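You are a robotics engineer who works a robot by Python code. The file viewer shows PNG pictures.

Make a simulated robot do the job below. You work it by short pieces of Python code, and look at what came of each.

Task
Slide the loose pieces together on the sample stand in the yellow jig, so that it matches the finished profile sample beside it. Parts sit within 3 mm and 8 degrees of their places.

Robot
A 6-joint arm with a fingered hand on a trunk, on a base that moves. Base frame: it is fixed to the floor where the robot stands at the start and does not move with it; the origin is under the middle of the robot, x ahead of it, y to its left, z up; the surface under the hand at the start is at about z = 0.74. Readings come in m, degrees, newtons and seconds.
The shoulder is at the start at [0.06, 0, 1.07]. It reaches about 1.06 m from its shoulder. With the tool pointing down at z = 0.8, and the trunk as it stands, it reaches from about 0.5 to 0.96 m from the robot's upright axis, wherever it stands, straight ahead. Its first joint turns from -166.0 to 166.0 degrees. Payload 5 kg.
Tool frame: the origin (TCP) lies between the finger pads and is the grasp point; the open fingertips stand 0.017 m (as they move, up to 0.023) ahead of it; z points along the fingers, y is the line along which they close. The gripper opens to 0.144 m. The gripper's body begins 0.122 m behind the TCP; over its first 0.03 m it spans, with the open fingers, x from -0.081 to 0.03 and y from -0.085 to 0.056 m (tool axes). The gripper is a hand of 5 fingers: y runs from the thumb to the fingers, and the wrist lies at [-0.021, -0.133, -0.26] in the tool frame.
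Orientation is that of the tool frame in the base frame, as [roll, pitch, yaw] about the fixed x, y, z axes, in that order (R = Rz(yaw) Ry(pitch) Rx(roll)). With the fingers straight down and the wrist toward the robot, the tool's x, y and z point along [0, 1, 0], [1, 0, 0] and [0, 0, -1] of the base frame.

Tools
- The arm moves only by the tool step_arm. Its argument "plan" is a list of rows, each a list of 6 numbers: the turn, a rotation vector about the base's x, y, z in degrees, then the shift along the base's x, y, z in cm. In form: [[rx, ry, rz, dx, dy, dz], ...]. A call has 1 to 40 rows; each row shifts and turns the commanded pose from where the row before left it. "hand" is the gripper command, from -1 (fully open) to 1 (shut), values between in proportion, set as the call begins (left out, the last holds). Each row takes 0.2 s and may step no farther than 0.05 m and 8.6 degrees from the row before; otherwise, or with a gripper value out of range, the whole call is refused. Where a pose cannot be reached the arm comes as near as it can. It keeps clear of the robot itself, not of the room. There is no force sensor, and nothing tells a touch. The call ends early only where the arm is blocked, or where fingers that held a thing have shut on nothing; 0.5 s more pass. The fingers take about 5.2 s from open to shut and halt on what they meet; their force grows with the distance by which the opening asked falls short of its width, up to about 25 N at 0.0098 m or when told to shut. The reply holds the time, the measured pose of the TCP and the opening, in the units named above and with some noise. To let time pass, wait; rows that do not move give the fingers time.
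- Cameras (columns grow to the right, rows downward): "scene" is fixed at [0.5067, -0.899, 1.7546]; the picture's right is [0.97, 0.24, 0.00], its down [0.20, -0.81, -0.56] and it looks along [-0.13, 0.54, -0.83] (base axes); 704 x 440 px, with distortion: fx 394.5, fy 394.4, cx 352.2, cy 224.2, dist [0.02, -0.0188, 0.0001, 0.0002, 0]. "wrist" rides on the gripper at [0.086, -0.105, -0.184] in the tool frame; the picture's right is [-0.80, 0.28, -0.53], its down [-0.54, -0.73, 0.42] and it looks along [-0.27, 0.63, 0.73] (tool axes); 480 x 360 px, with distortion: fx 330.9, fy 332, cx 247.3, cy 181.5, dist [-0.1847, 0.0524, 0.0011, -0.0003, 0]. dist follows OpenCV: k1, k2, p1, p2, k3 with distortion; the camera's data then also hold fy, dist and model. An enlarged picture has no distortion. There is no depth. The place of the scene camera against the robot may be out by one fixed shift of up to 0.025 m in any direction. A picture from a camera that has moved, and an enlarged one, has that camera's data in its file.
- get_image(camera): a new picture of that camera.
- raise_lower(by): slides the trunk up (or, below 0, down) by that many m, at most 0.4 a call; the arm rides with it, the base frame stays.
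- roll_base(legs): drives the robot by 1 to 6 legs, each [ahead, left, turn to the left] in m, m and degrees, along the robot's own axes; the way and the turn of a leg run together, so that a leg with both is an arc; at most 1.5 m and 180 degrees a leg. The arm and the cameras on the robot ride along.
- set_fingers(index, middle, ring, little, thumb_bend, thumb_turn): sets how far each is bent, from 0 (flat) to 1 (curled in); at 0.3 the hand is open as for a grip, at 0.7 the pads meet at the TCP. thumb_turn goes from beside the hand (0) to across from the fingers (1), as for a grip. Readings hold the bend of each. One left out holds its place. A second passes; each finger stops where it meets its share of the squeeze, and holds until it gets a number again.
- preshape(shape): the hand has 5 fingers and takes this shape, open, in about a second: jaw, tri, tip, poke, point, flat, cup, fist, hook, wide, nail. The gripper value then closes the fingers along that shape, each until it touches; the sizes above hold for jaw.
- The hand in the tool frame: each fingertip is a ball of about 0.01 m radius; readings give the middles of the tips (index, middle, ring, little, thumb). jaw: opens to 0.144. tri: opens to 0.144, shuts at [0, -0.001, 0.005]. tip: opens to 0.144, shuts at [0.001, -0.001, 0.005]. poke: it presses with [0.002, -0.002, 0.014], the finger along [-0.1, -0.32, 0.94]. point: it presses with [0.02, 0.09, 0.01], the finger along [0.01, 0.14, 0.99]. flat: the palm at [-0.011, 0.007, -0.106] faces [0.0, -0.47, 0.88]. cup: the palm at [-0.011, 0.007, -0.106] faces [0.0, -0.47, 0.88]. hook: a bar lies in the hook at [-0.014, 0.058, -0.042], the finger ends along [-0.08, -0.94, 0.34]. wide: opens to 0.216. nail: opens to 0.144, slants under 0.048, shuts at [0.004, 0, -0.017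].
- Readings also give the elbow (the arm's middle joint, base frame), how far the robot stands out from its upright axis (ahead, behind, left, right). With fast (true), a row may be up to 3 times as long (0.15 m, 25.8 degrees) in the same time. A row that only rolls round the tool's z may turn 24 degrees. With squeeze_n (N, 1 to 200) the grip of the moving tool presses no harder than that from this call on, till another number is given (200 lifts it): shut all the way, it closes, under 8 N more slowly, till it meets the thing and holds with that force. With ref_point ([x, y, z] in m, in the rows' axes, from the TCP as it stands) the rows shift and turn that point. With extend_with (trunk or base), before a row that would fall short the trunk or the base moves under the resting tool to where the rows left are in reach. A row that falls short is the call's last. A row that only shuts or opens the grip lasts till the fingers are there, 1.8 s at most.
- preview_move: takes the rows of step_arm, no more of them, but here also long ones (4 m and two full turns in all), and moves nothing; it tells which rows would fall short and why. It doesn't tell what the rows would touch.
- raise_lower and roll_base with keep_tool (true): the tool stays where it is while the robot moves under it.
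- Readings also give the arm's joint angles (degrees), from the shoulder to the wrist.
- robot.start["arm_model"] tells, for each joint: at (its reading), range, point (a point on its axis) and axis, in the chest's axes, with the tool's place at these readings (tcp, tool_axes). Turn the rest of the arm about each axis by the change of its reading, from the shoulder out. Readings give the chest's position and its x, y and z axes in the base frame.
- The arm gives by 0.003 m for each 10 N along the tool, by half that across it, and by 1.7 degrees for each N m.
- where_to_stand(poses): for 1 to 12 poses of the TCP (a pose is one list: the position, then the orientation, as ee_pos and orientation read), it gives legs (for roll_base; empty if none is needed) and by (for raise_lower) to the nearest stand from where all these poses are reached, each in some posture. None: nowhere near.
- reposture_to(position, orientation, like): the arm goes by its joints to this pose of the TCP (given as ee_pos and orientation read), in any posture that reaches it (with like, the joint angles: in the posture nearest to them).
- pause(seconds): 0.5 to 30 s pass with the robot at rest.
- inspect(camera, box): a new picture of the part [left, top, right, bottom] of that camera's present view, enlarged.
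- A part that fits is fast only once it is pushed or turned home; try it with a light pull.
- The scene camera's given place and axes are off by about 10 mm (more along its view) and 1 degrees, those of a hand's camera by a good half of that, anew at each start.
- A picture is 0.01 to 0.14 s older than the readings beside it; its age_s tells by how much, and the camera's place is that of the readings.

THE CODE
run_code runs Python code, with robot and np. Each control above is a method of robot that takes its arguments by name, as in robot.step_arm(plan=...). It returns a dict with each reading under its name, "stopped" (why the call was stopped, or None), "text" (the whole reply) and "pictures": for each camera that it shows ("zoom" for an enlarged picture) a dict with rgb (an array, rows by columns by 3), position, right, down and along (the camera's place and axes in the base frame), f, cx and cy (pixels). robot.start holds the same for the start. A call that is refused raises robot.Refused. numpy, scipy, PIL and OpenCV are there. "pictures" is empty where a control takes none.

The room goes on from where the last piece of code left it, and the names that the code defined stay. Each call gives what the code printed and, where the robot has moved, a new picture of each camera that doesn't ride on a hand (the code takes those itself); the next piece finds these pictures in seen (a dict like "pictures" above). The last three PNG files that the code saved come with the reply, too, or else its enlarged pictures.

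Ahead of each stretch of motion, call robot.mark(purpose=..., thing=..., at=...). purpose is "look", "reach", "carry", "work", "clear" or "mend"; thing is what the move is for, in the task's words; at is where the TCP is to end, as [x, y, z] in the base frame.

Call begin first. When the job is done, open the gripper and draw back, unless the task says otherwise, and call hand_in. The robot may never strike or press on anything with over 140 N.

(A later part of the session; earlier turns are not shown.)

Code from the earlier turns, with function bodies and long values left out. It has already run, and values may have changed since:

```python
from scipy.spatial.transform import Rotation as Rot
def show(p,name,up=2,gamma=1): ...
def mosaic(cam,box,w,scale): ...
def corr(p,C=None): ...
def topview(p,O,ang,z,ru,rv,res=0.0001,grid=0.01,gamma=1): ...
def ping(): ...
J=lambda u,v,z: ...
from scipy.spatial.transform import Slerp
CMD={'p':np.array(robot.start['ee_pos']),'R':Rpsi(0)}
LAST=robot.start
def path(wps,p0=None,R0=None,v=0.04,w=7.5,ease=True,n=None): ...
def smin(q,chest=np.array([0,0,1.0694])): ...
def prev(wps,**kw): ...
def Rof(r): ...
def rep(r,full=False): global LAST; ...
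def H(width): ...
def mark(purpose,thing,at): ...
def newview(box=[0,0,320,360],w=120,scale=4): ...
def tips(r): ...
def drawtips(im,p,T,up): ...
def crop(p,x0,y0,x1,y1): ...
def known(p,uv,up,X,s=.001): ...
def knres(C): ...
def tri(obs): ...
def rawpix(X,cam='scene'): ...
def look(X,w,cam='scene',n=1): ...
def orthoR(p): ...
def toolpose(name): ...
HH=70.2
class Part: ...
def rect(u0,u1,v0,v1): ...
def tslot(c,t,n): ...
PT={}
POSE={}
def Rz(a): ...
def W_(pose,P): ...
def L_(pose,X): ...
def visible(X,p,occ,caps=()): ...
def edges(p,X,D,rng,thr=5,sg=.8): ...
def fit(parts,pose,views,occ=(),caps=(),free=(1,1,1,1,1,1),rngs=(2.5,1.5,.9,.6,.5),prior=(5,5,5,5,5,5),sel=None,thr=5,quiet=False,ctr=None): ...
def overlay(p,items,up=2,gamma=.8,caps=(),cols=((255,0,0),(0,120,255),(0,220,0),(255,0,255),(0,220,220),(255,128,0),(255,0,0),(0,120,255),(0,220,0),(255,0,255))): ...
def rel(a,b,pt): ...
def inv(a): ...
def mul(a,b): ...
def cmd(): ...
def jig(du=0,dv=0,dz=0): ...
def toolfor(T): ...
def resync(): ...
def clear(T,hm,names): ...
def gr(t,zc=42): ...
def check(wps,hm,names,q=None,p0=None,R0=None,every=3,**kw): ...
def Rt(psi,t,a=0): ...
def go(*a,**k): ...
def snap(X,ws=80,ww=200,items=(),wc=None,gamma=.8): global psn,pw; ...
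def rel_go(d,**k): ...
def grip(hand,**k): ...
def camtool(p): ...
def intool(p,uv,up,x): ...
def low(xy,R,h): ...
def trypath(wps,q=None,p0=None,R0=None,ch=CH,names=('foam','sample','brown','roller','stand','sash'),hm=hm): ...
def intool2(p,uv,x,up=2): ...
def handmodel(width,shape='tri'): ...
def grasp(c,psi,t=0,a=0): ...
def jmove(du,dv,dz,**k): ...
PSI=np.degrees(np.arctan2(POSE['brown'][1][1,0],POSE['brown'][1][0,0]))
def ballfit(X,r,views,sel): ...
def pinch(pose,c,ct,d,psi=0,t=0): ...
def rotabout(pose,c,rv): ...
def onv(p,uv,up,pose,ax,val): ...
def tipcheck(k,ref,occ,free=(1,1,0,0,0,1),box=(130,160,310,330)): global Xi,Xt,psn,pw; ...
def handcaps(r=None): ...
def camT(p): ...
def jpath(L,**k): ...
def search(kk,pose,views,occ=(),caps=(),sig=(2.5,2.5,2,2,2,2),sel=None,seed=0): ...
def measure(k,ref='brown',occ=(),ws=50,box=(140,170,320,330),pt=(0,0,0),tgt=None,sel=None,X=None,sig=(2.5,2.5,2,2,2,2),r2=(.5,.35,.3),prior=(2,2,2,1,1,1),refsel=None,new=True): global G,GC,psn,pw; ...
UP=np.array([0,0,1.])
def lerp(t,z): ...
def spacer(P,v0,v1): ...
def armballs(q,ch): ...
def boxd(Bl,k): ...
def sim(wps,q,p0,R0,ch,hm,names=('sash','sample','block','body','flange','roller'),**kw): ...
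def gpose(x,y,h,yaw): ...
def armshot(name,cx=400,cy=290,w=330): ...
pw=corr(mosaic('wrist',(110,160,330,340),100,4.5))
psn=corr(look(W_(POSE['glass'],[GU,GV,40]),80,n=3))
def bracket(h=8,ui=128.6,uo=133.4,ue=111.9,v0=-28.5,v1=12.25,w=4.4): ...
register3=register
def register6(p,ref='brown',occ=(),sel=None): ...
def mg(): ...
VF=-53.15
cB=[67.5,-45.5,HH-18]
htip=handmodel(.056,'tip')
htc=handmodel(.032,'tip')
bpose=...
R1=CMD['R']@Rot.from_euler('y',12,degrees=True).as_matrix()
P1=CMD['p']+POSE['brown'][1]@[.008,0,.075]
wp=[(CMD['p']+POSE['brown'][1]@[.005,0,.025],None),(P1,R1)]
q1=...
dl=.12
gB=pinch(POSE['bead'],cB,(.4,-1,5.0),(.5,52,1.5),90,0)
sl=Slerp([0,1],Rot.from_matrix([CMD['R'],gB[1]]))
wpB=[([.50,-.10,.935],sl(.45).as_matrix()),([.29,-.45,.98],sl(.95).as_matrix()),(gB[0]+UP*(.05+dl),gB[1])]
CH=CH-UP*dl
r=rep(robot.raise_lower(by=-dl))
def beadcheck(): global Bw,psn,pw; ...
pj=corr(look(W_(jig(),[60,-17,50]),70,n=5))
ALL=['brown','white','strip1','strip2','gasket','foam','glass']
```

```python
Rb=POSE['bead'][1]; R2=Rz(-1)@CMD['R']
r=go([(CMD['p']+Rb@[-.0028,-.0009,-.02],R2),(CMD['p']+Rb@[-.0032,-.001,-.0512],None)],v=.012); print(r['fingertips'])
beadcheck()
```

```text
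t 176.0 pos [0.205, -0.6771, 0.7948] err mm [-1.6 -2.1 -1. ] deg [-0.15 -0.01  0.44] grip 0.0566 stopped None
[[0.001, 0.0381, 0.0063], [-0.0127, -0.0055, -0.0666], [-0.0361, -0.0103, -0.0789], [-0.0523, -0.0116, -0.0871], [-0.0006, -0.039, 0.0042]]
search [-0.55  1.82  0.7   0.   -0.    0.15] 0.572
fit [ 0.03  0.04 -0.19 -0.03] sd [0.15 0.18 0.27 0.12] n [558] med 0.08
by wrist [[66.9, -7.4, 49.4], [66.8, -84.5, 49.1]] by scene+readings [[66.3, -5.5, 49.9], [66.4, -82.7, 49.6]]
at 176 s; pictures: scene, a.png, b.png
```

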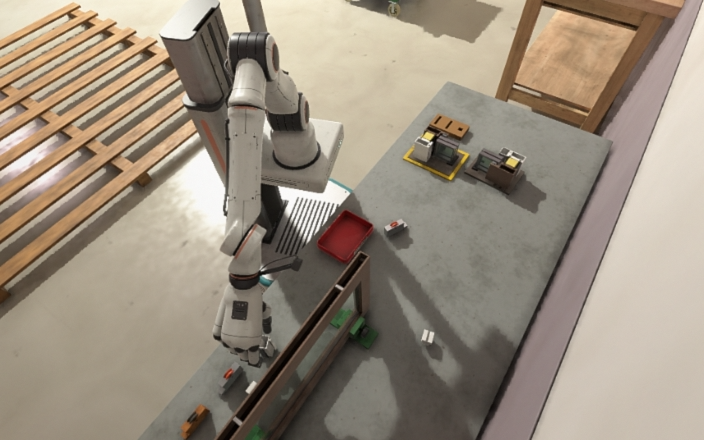

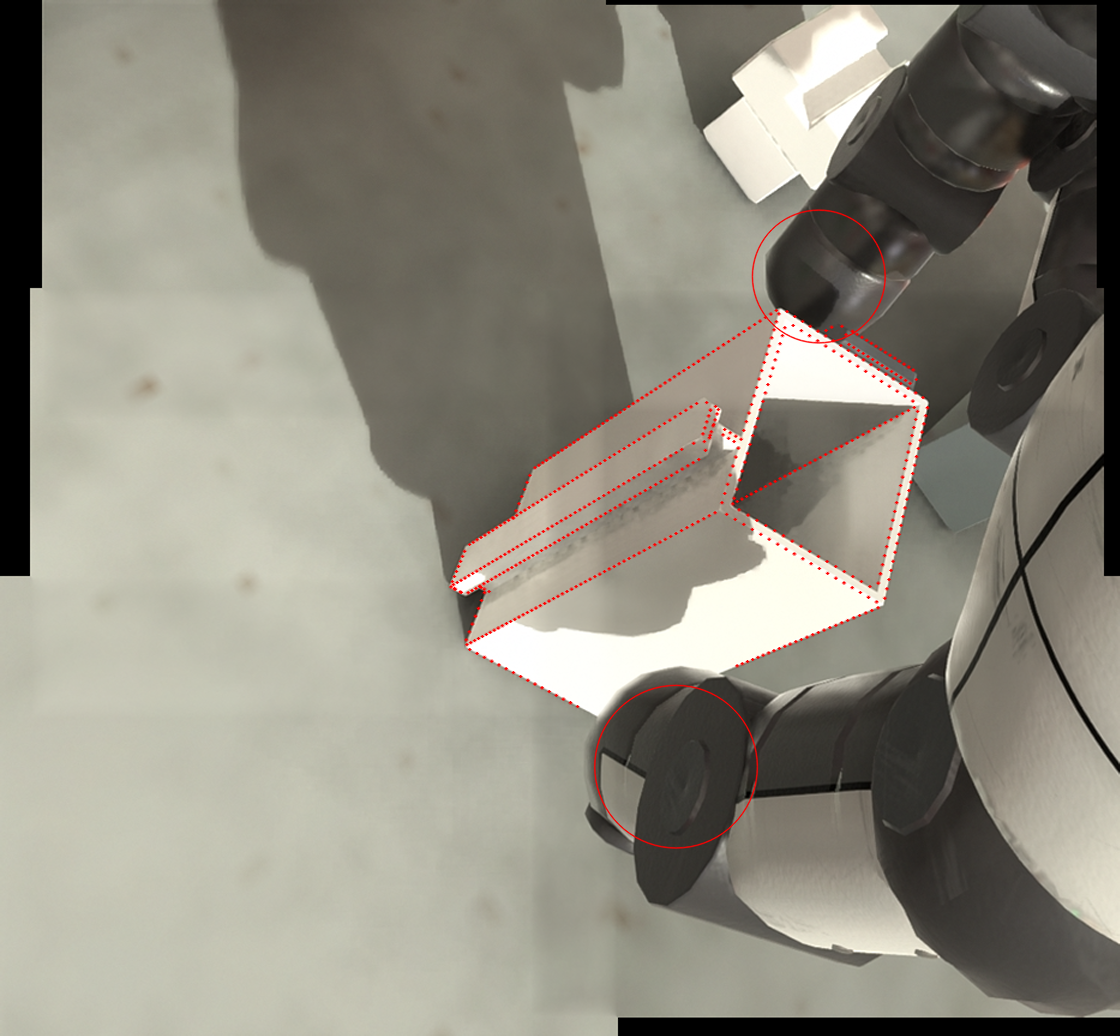

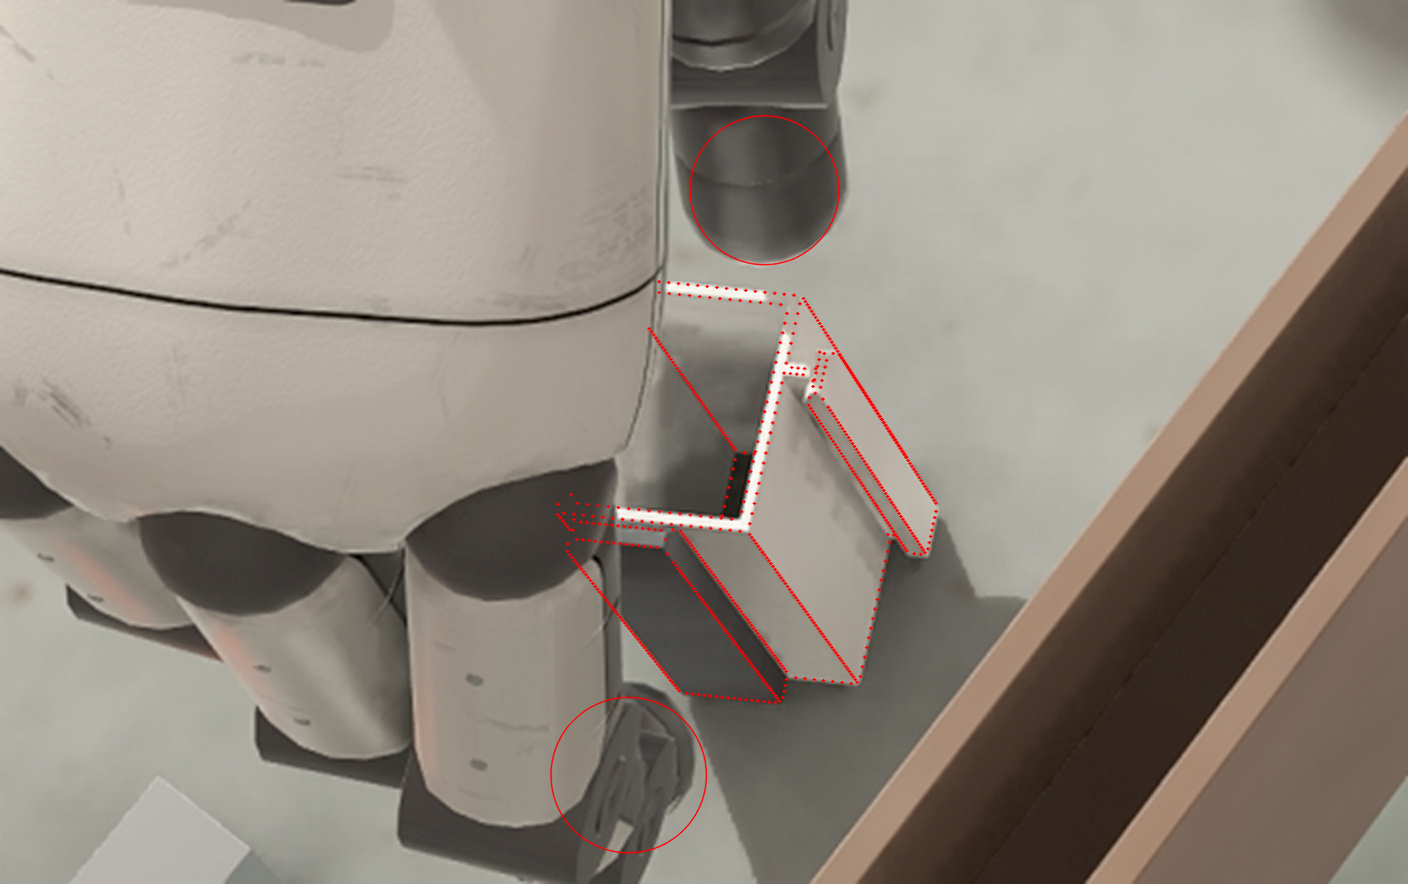

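```python
r=grip(1,squeeze_n=6)
def inhand(k,T0):
    global pw,psn
    pw=corr(mosaic('wrist',(120,160,310,340),100,4.5)); psn=corr(look(W_(T0,PT[k].samples()[0].mean(0)),75,n=2)); caps=handcaps()
    T=search(k,T0,[pw],(),caps,(1.5,1.5,1.,2,2,2)); T=fit(k,T,[pw],(),caps,rngs=(1,.6,.4),thr=3,prior=(1,1,1,2,2,2))
    print('tips',L_(T,tips(LAST)[[0,4]]).round(1).tolist(),'euler',Rot.from_matrix(T[1]).as_euler('xyz',degrees=True),'bottom',W_(T,[65,-47,0]))
    im=overlay(pw,[(k,T)],1.2,1,caps); show(im,'a.png',1); show(overlay(psn,[(k,T)],2,.8,caps),'b.png',1); return T
Bw=inhand('bead',Bw)
```

```text
t 177.9 pos [0.205, -0.6773, 0.7948] err mm [-1.6 -2.3 -1. ] deg [-0.15 -0.01  0.44] grip 0.0284 stopped None
[[-0.0005, 0.0255, 0.0062], [-0.0127, -0.0061, -0.0748], [-0.0358, -0.0105, -0.0854], [-0.0514, -0.0097, -0.0937], [0.0002, -0.0272, 0.004]] [0.61, 0.97, 0.98, 1.0, 0.62, 1.0]
search [ 0.19  0.25  0.22 -0.06 -0.03  0.2 ] 0.588
fit [ 0.03  0.06 -0.06  0.15 -0.09 -0.09] sd [0.14 0.19 0.34 0.1  0.1  0.1 ] n [488] med 0.057
tips [[68.0, -20.1, 48.9], [66.1, -72.8, 49.5]] euler [   0.0931   -0.1279 -172.1647] bottom [ 0.2066 -0.6759  0.7404]
at 178 s; pictures: scene, a.png, b.png
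```

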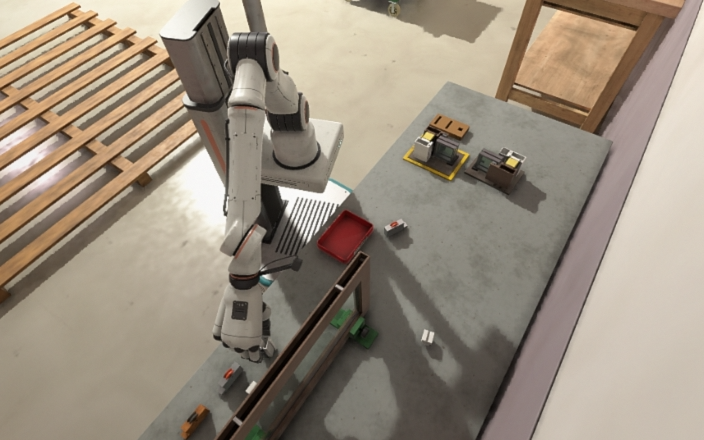

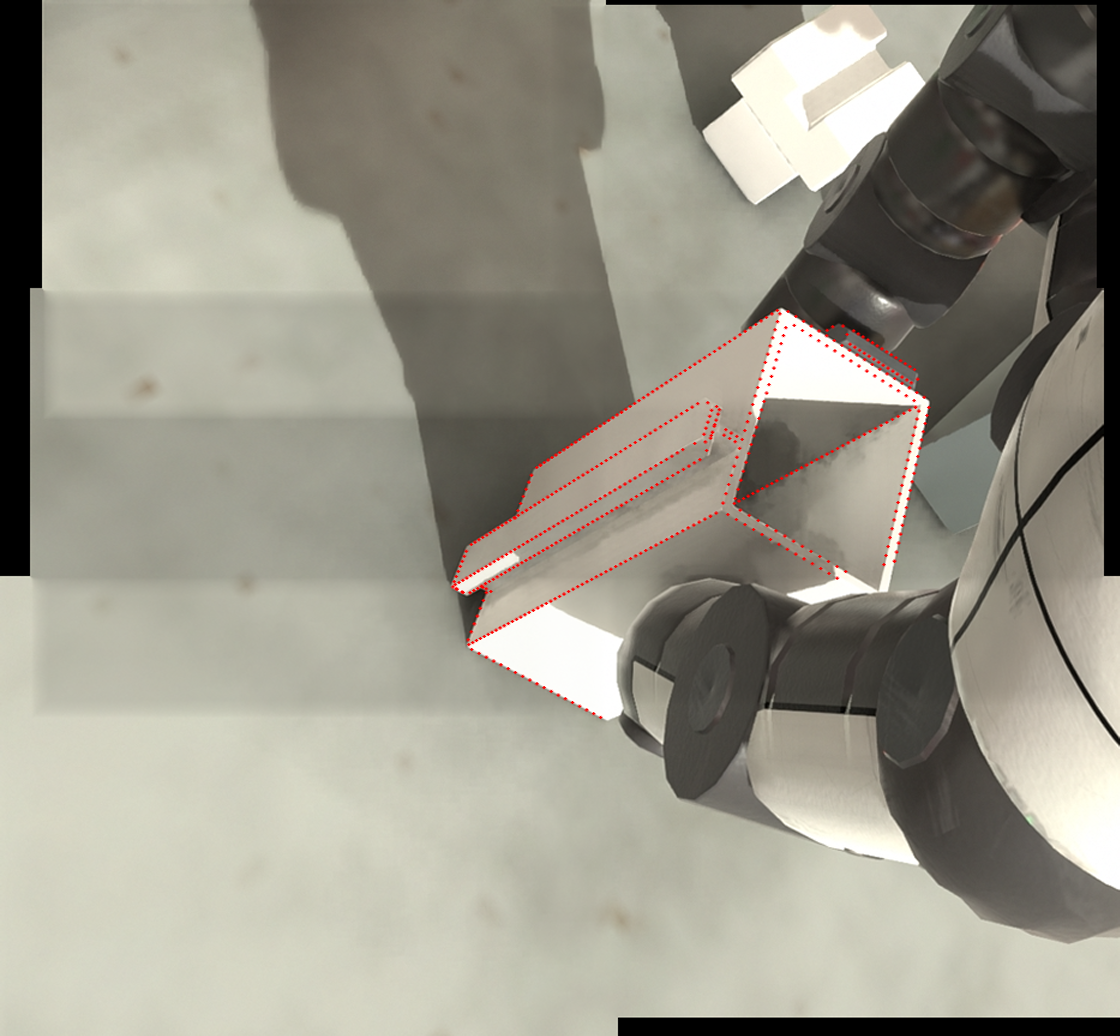

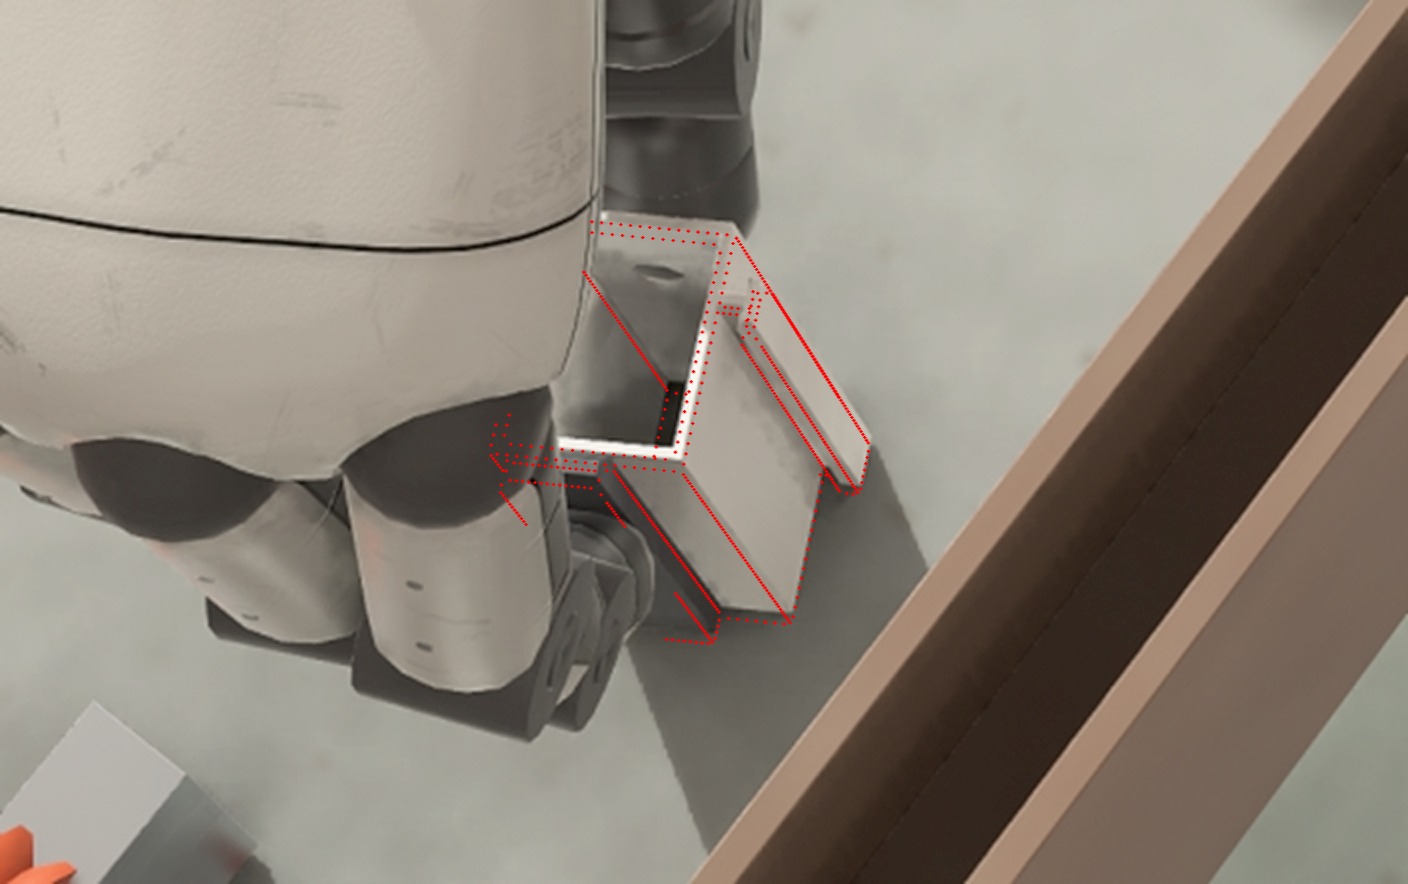

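```python
G=mul(inv(cmd()),Bw); GC=mul(inv(camT(pw)),Bw); GCb=GC
mark('carry','glazing bead',toolfor(jig(0,0,36))[0])
r=rel_go([0,0,13],v=.005); print(r['fingertips'])
Bw=inhand('bead',mul(cmd(),G))
GC=mul(inv(camT(pw)),Bw); print('slip',rel(GC,GCb,np.array([67,-46,50.])))
G=mul(inv((np.array(LAST['ee_pos']),Rof(LAST))),Bw)
LB=[toolfor(a) for a in(bpose(.225,-.57,.05,197),bpose(.32,-.38,.068,232),bpose(.465,-.10,.096,305),jig(3,-12,HH+13),jig(.3,0,HH+8))]
q=sim(LB,LAST['joint angles'],CMD['p'],CMD['R'],CH,htc,names=('sash','sample','body','glass'),v=.0215,w=5.2); prev(LB)
rows,p,rr=path(LB,v=.0215,w=5.2); Cn=np.array([[u,v,0] for u in(46,78) for v in(-63,-28)])
for k in('tray','roller','body','glass','sash'):
    print(k,min(boxd(np.c_[W_(mul((p[i],rr[i].as_matrix()),G),Cn),np.zeros(len(Cn))],k) for i in range(len(p))))
```

```text
t 178.9 pos [0.2059, -0.6779, 0.8078] err mm [-0.7 -2.9 -1. ] deg [-0.15 -0.01  0.44] grip 0.0289 stopped None
[[-0.0005, 0.0255, 0.0062], [-0.0123, -0.003, -0.083], [-0.0361, -0.0073, -0.0932], [-0.0534, -0.0075, -0.1004], [0.0002, -0.0272, 0.004]]
search [ 0.15  0.06 -1.43 -0.08 -0.17  0.12] 0.573
fit [ 0.05  0.09 -0.08  0.14 -0.09  0.12] sd [0.15 0.2  0.36 0.11 0.1  0.1 ] n [473] med 0.058
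tips [[67.1, -19.5, 50.4], [65.0, -72.2, 51.1]] euler [   0.1547   -0.3879 -171.9277] bottom [ 0.2063 -0.6762  0.752 ]
slip (array([ 0.06, -0.  , -0.01]), array([ 0.01, -0.37,  0.2 ]))
38 rows [  10.    3.    0.  113.   23.   74. -118.] smin 0.16 dq 8 q6 24 76 {'body': 49.3, 'glass': 48.9}
every row is in reach
fingertips at the last pose, as now bent (base frame): [[0.538, 0.082, 0.877], [0.538, 0.049, 0.965], [0.558, 0.036, 0.974], [0.574, 0.029, 0.981], [0.518, 0.034, 0.877]]
tray 31.3
roller 32.9
body 8.0
glass 10.5
sash 102.5
at 179 s; pictures: scene, a.png, b.png
```

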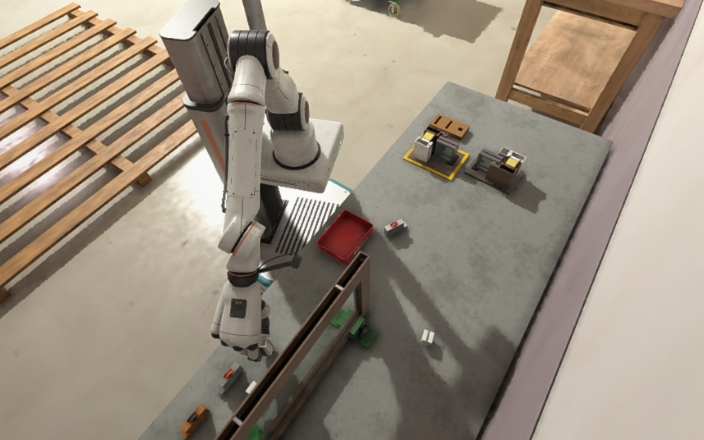

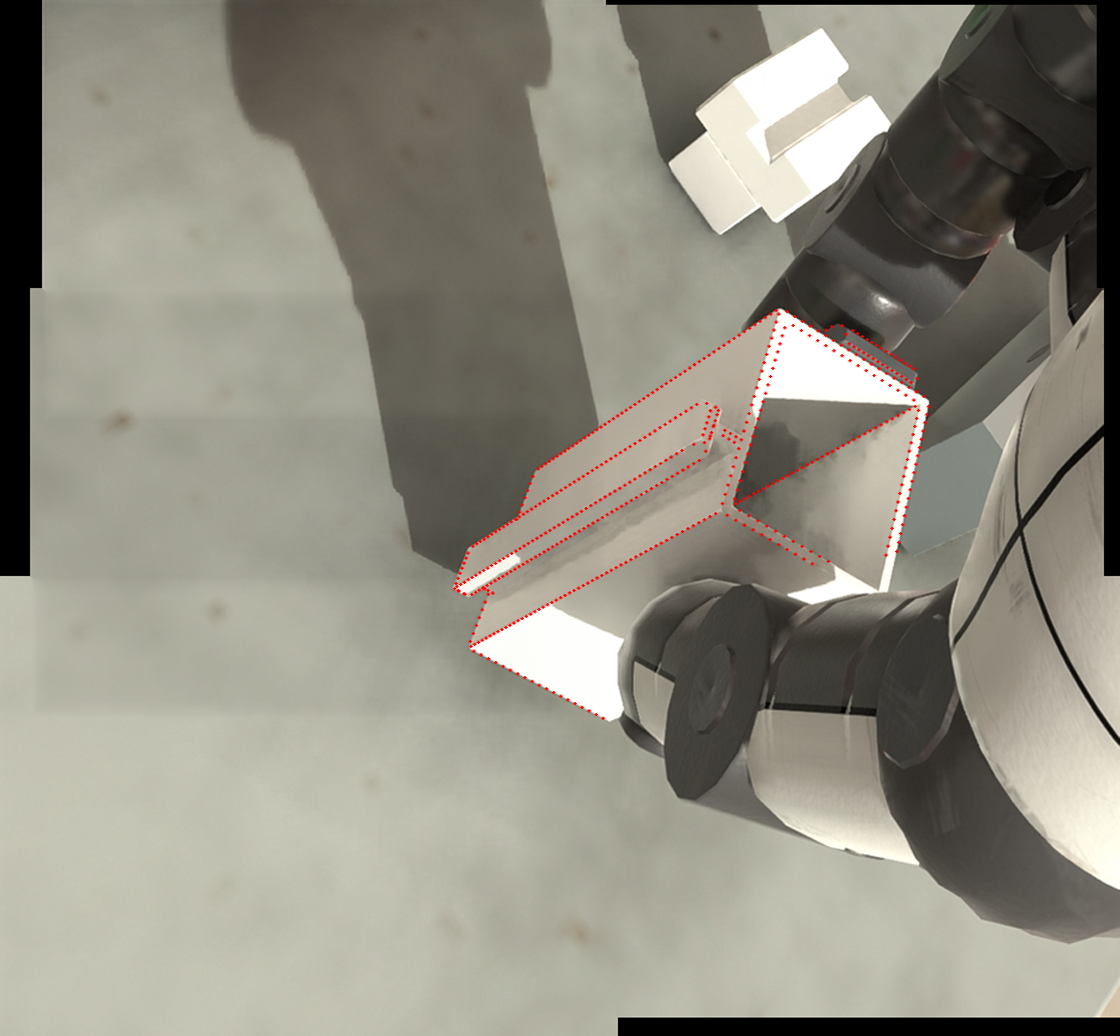

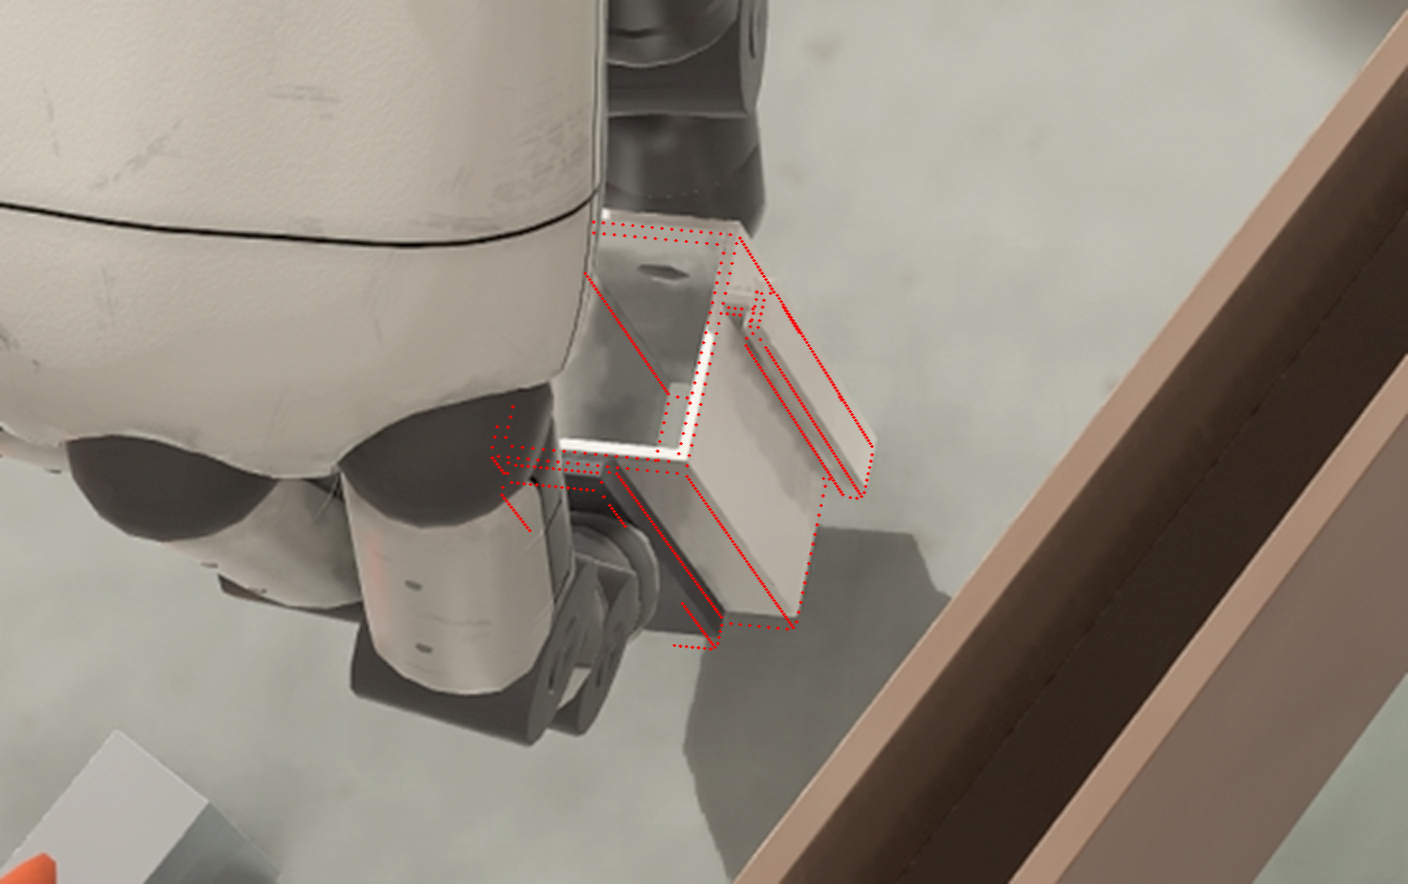

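```python
r=go(LB,v=.0215,w=5.2); print(r['fingertips'])
POSE['white']=rotabout(jig(-.28,-.1),(25.85,-48,0),[0,0,.26]); POSE['strip1']=jig(-.75,-.15); POSE['foam']=jig(-.55,.45)
POSE['glass']=jig(-.25,.5)
OCC=('white','brown','strip1','strip2','gasket','foam','glass')
def mb(ref='white',**k):
    measure('bead',ref,OCC,ws=59,box=(100,150,320,340),pt=[(47.65,VF,0),(47.65,VF,HH)],tgt=POSE['white'],sig=(1.5,1.5,1.5,1.5,1.5,1.5),**k)
    print('slip',rel(GC,GCb,np.array([67,-46,50.])))
    show(overlay(pw,['bead',*OCC],1,1,handcaps()),'c.png',1)
register=register3
mb()
```

```text
t 187.7 pos [0.5299, 0.0589, 0.8825] err mm [ 0.3 -1.5  0.2] deg [0.29 0.01 0.21] grip 0.0289 stopped None
[[-0.0005, 0.0255, 0.0062], [-0.0123, -0.003, -0.083], [-0.035, -0.0058, -0.0925], [-0.0534, -0.0075, -0.1004], [0.0002, -0.0272, 0.004]]
search [-0.23 -0.6  -0.22 -0.    0.   -0.  ] 0.764
fit [ 0.   -0.01 -0.12] sd [0.07 0.11 0.25] n [538] med 0.057
shift [0.4 0.5 0.3]
search [ 0.18  0.16 -0.21  0.03 -0.05  0.15] 0.694
fit [-0.02  0.   -0.01  0.01 -0.08  0.06] sd [0.03 0.05 0.1  0.1  0.07 0.09] n [485, 295] med 0.08
bead [ 47.65 -53.15   0.  ] vs place (array([ 0.13, -0.75, 78.07]), array([ 0.29,  0.01, -0.05]))
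bead [ 47.65 -53.15  70.2 ] vs place (array([ 0.14, -1.11, 78.07]), array([ 0.29,  0.01, -0.05]))
slip (array([ 0.19,  0.17, -0.21]), array([ 0.06, -0.5 ,  0.41]))
at 188 s; pictures: scene, a.png, b.png, c.png
```

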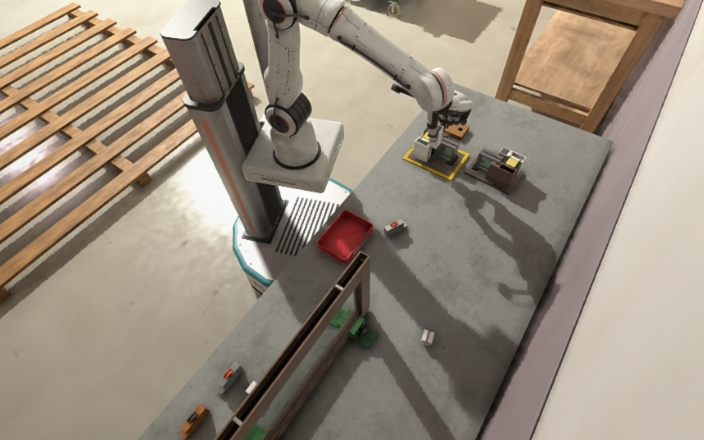

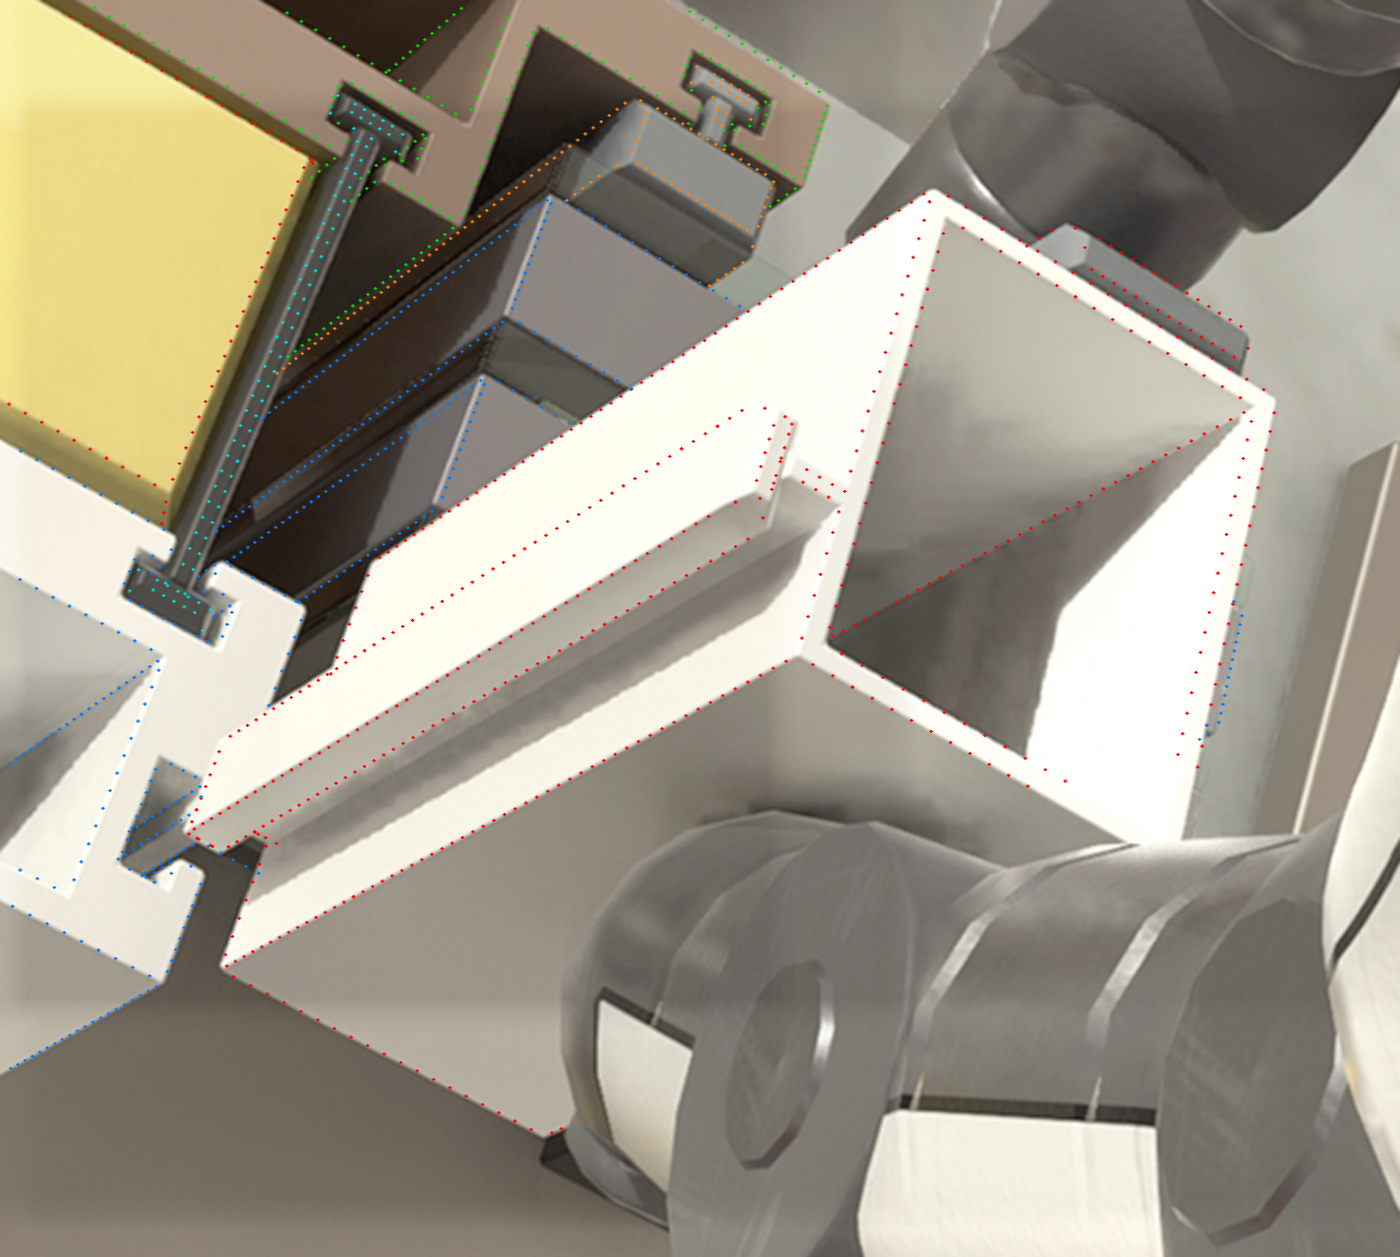

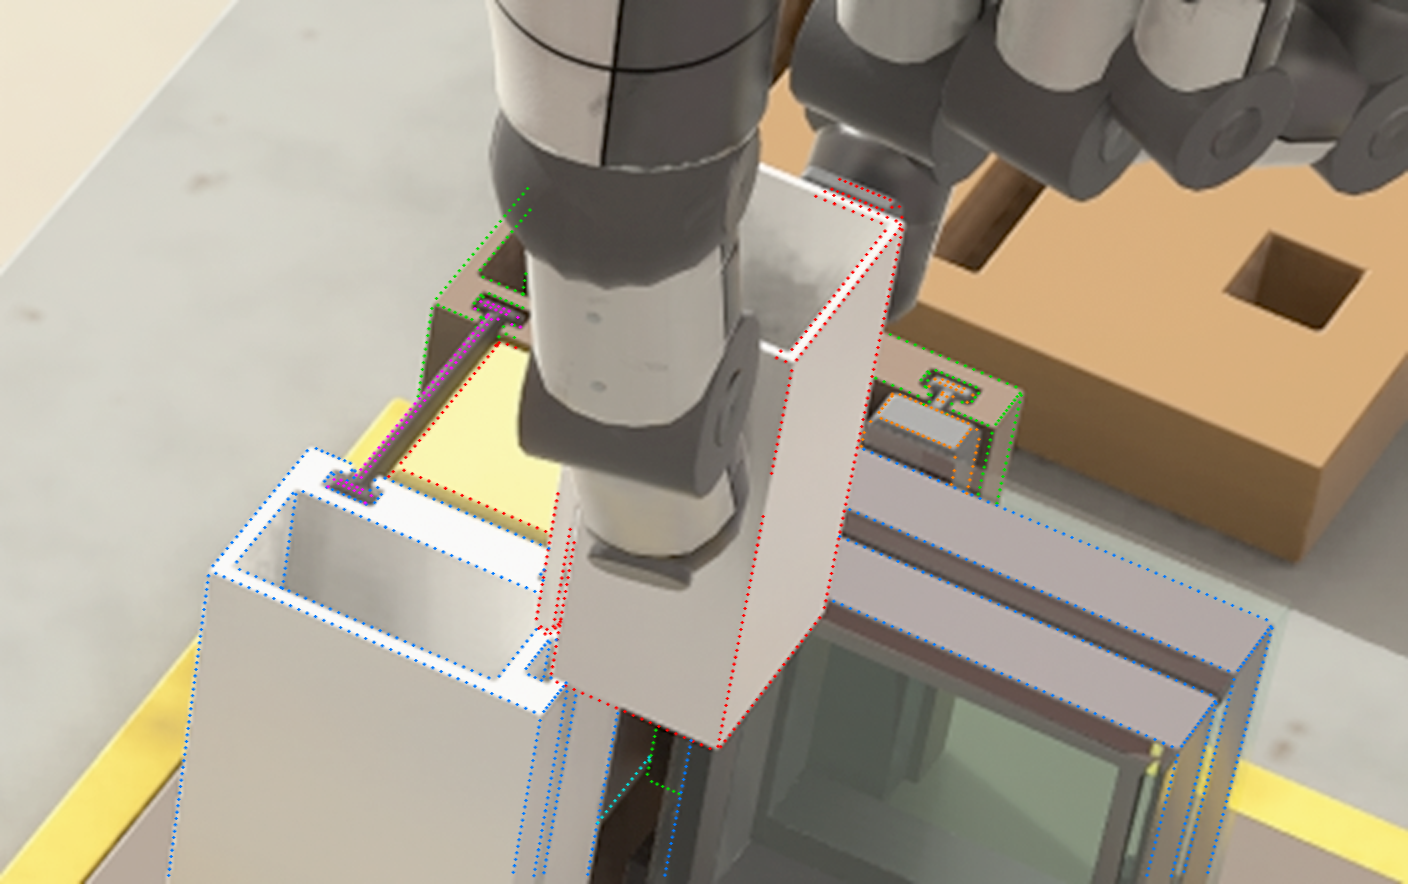

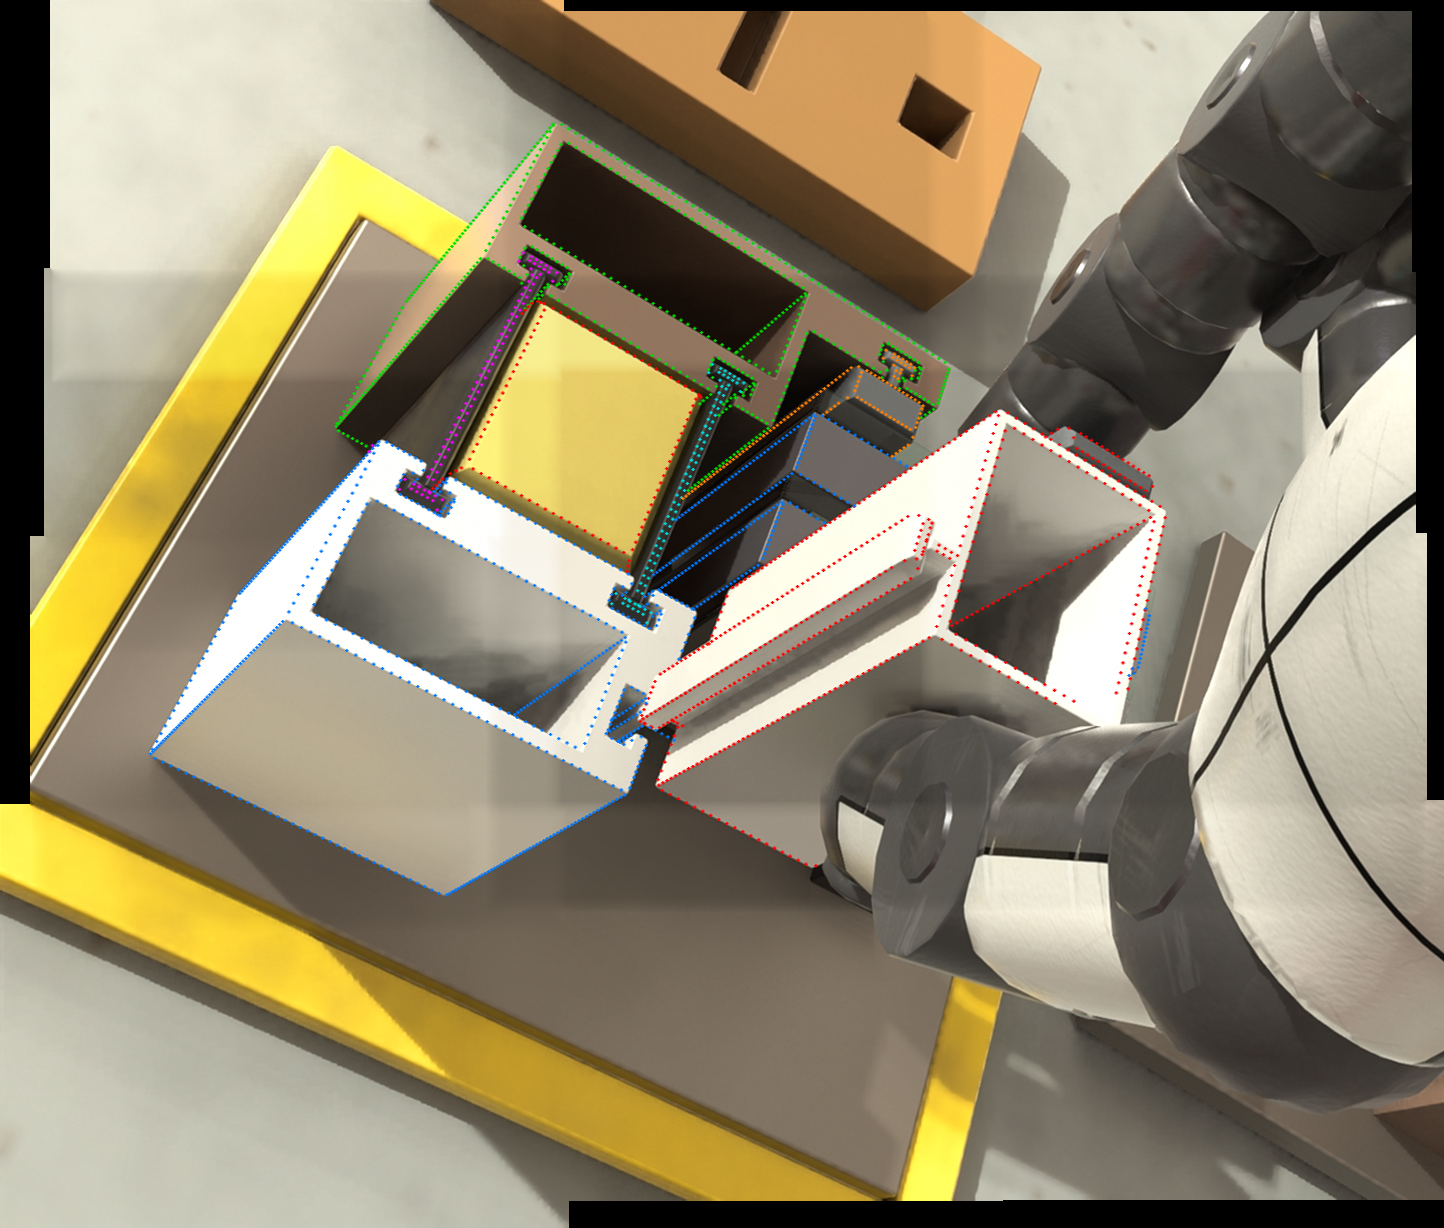

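```python
r=jpath([(.15,.55,-5.4)],v=.0025)
mb()
```

```text
t 188.6 pos [0.5282, 0.0598, 0.8764] err mm [-1.7 -1.  -0.5] deg [0.29 0.01 0.21] grip 0.0289 stopped None
search [-0.44  1.01  0.36 -0.   -0.    0.  ] 0.744
fit [-0.03 -0.13  0.16] sd [0.07 0.11 0.24] n [516] med 0.059
shift [ 0.1 -1.  -0.5]
search [ 0.01  0.03 -0.05 -0.1   0.19 -0.04] 0.692
fit [ 0.06  0.06 -0.02  0.1  -0.12 -0.  ] sd [0.03 0.05 0.09 0.1  0.06 0.09] n [492, 289] med 0.074
bead [ 47.65 -53.15   0.  ] vs place (array([-1.19, -0.1 , 71.96]), array([0.27, 0.03, 0.05]))
bead [ 47.65 -53.15  70.2 ] vs place (array([-1.15, -0.43, 71.96]), array([0.27, 0.03, 0.05]))
slip (array([ 0.27,  0.26, -0.28]), array([ 0.06, -0.44,  0.36]))
at 189 s; pictures: scene, a.png, b.png, c.png
```

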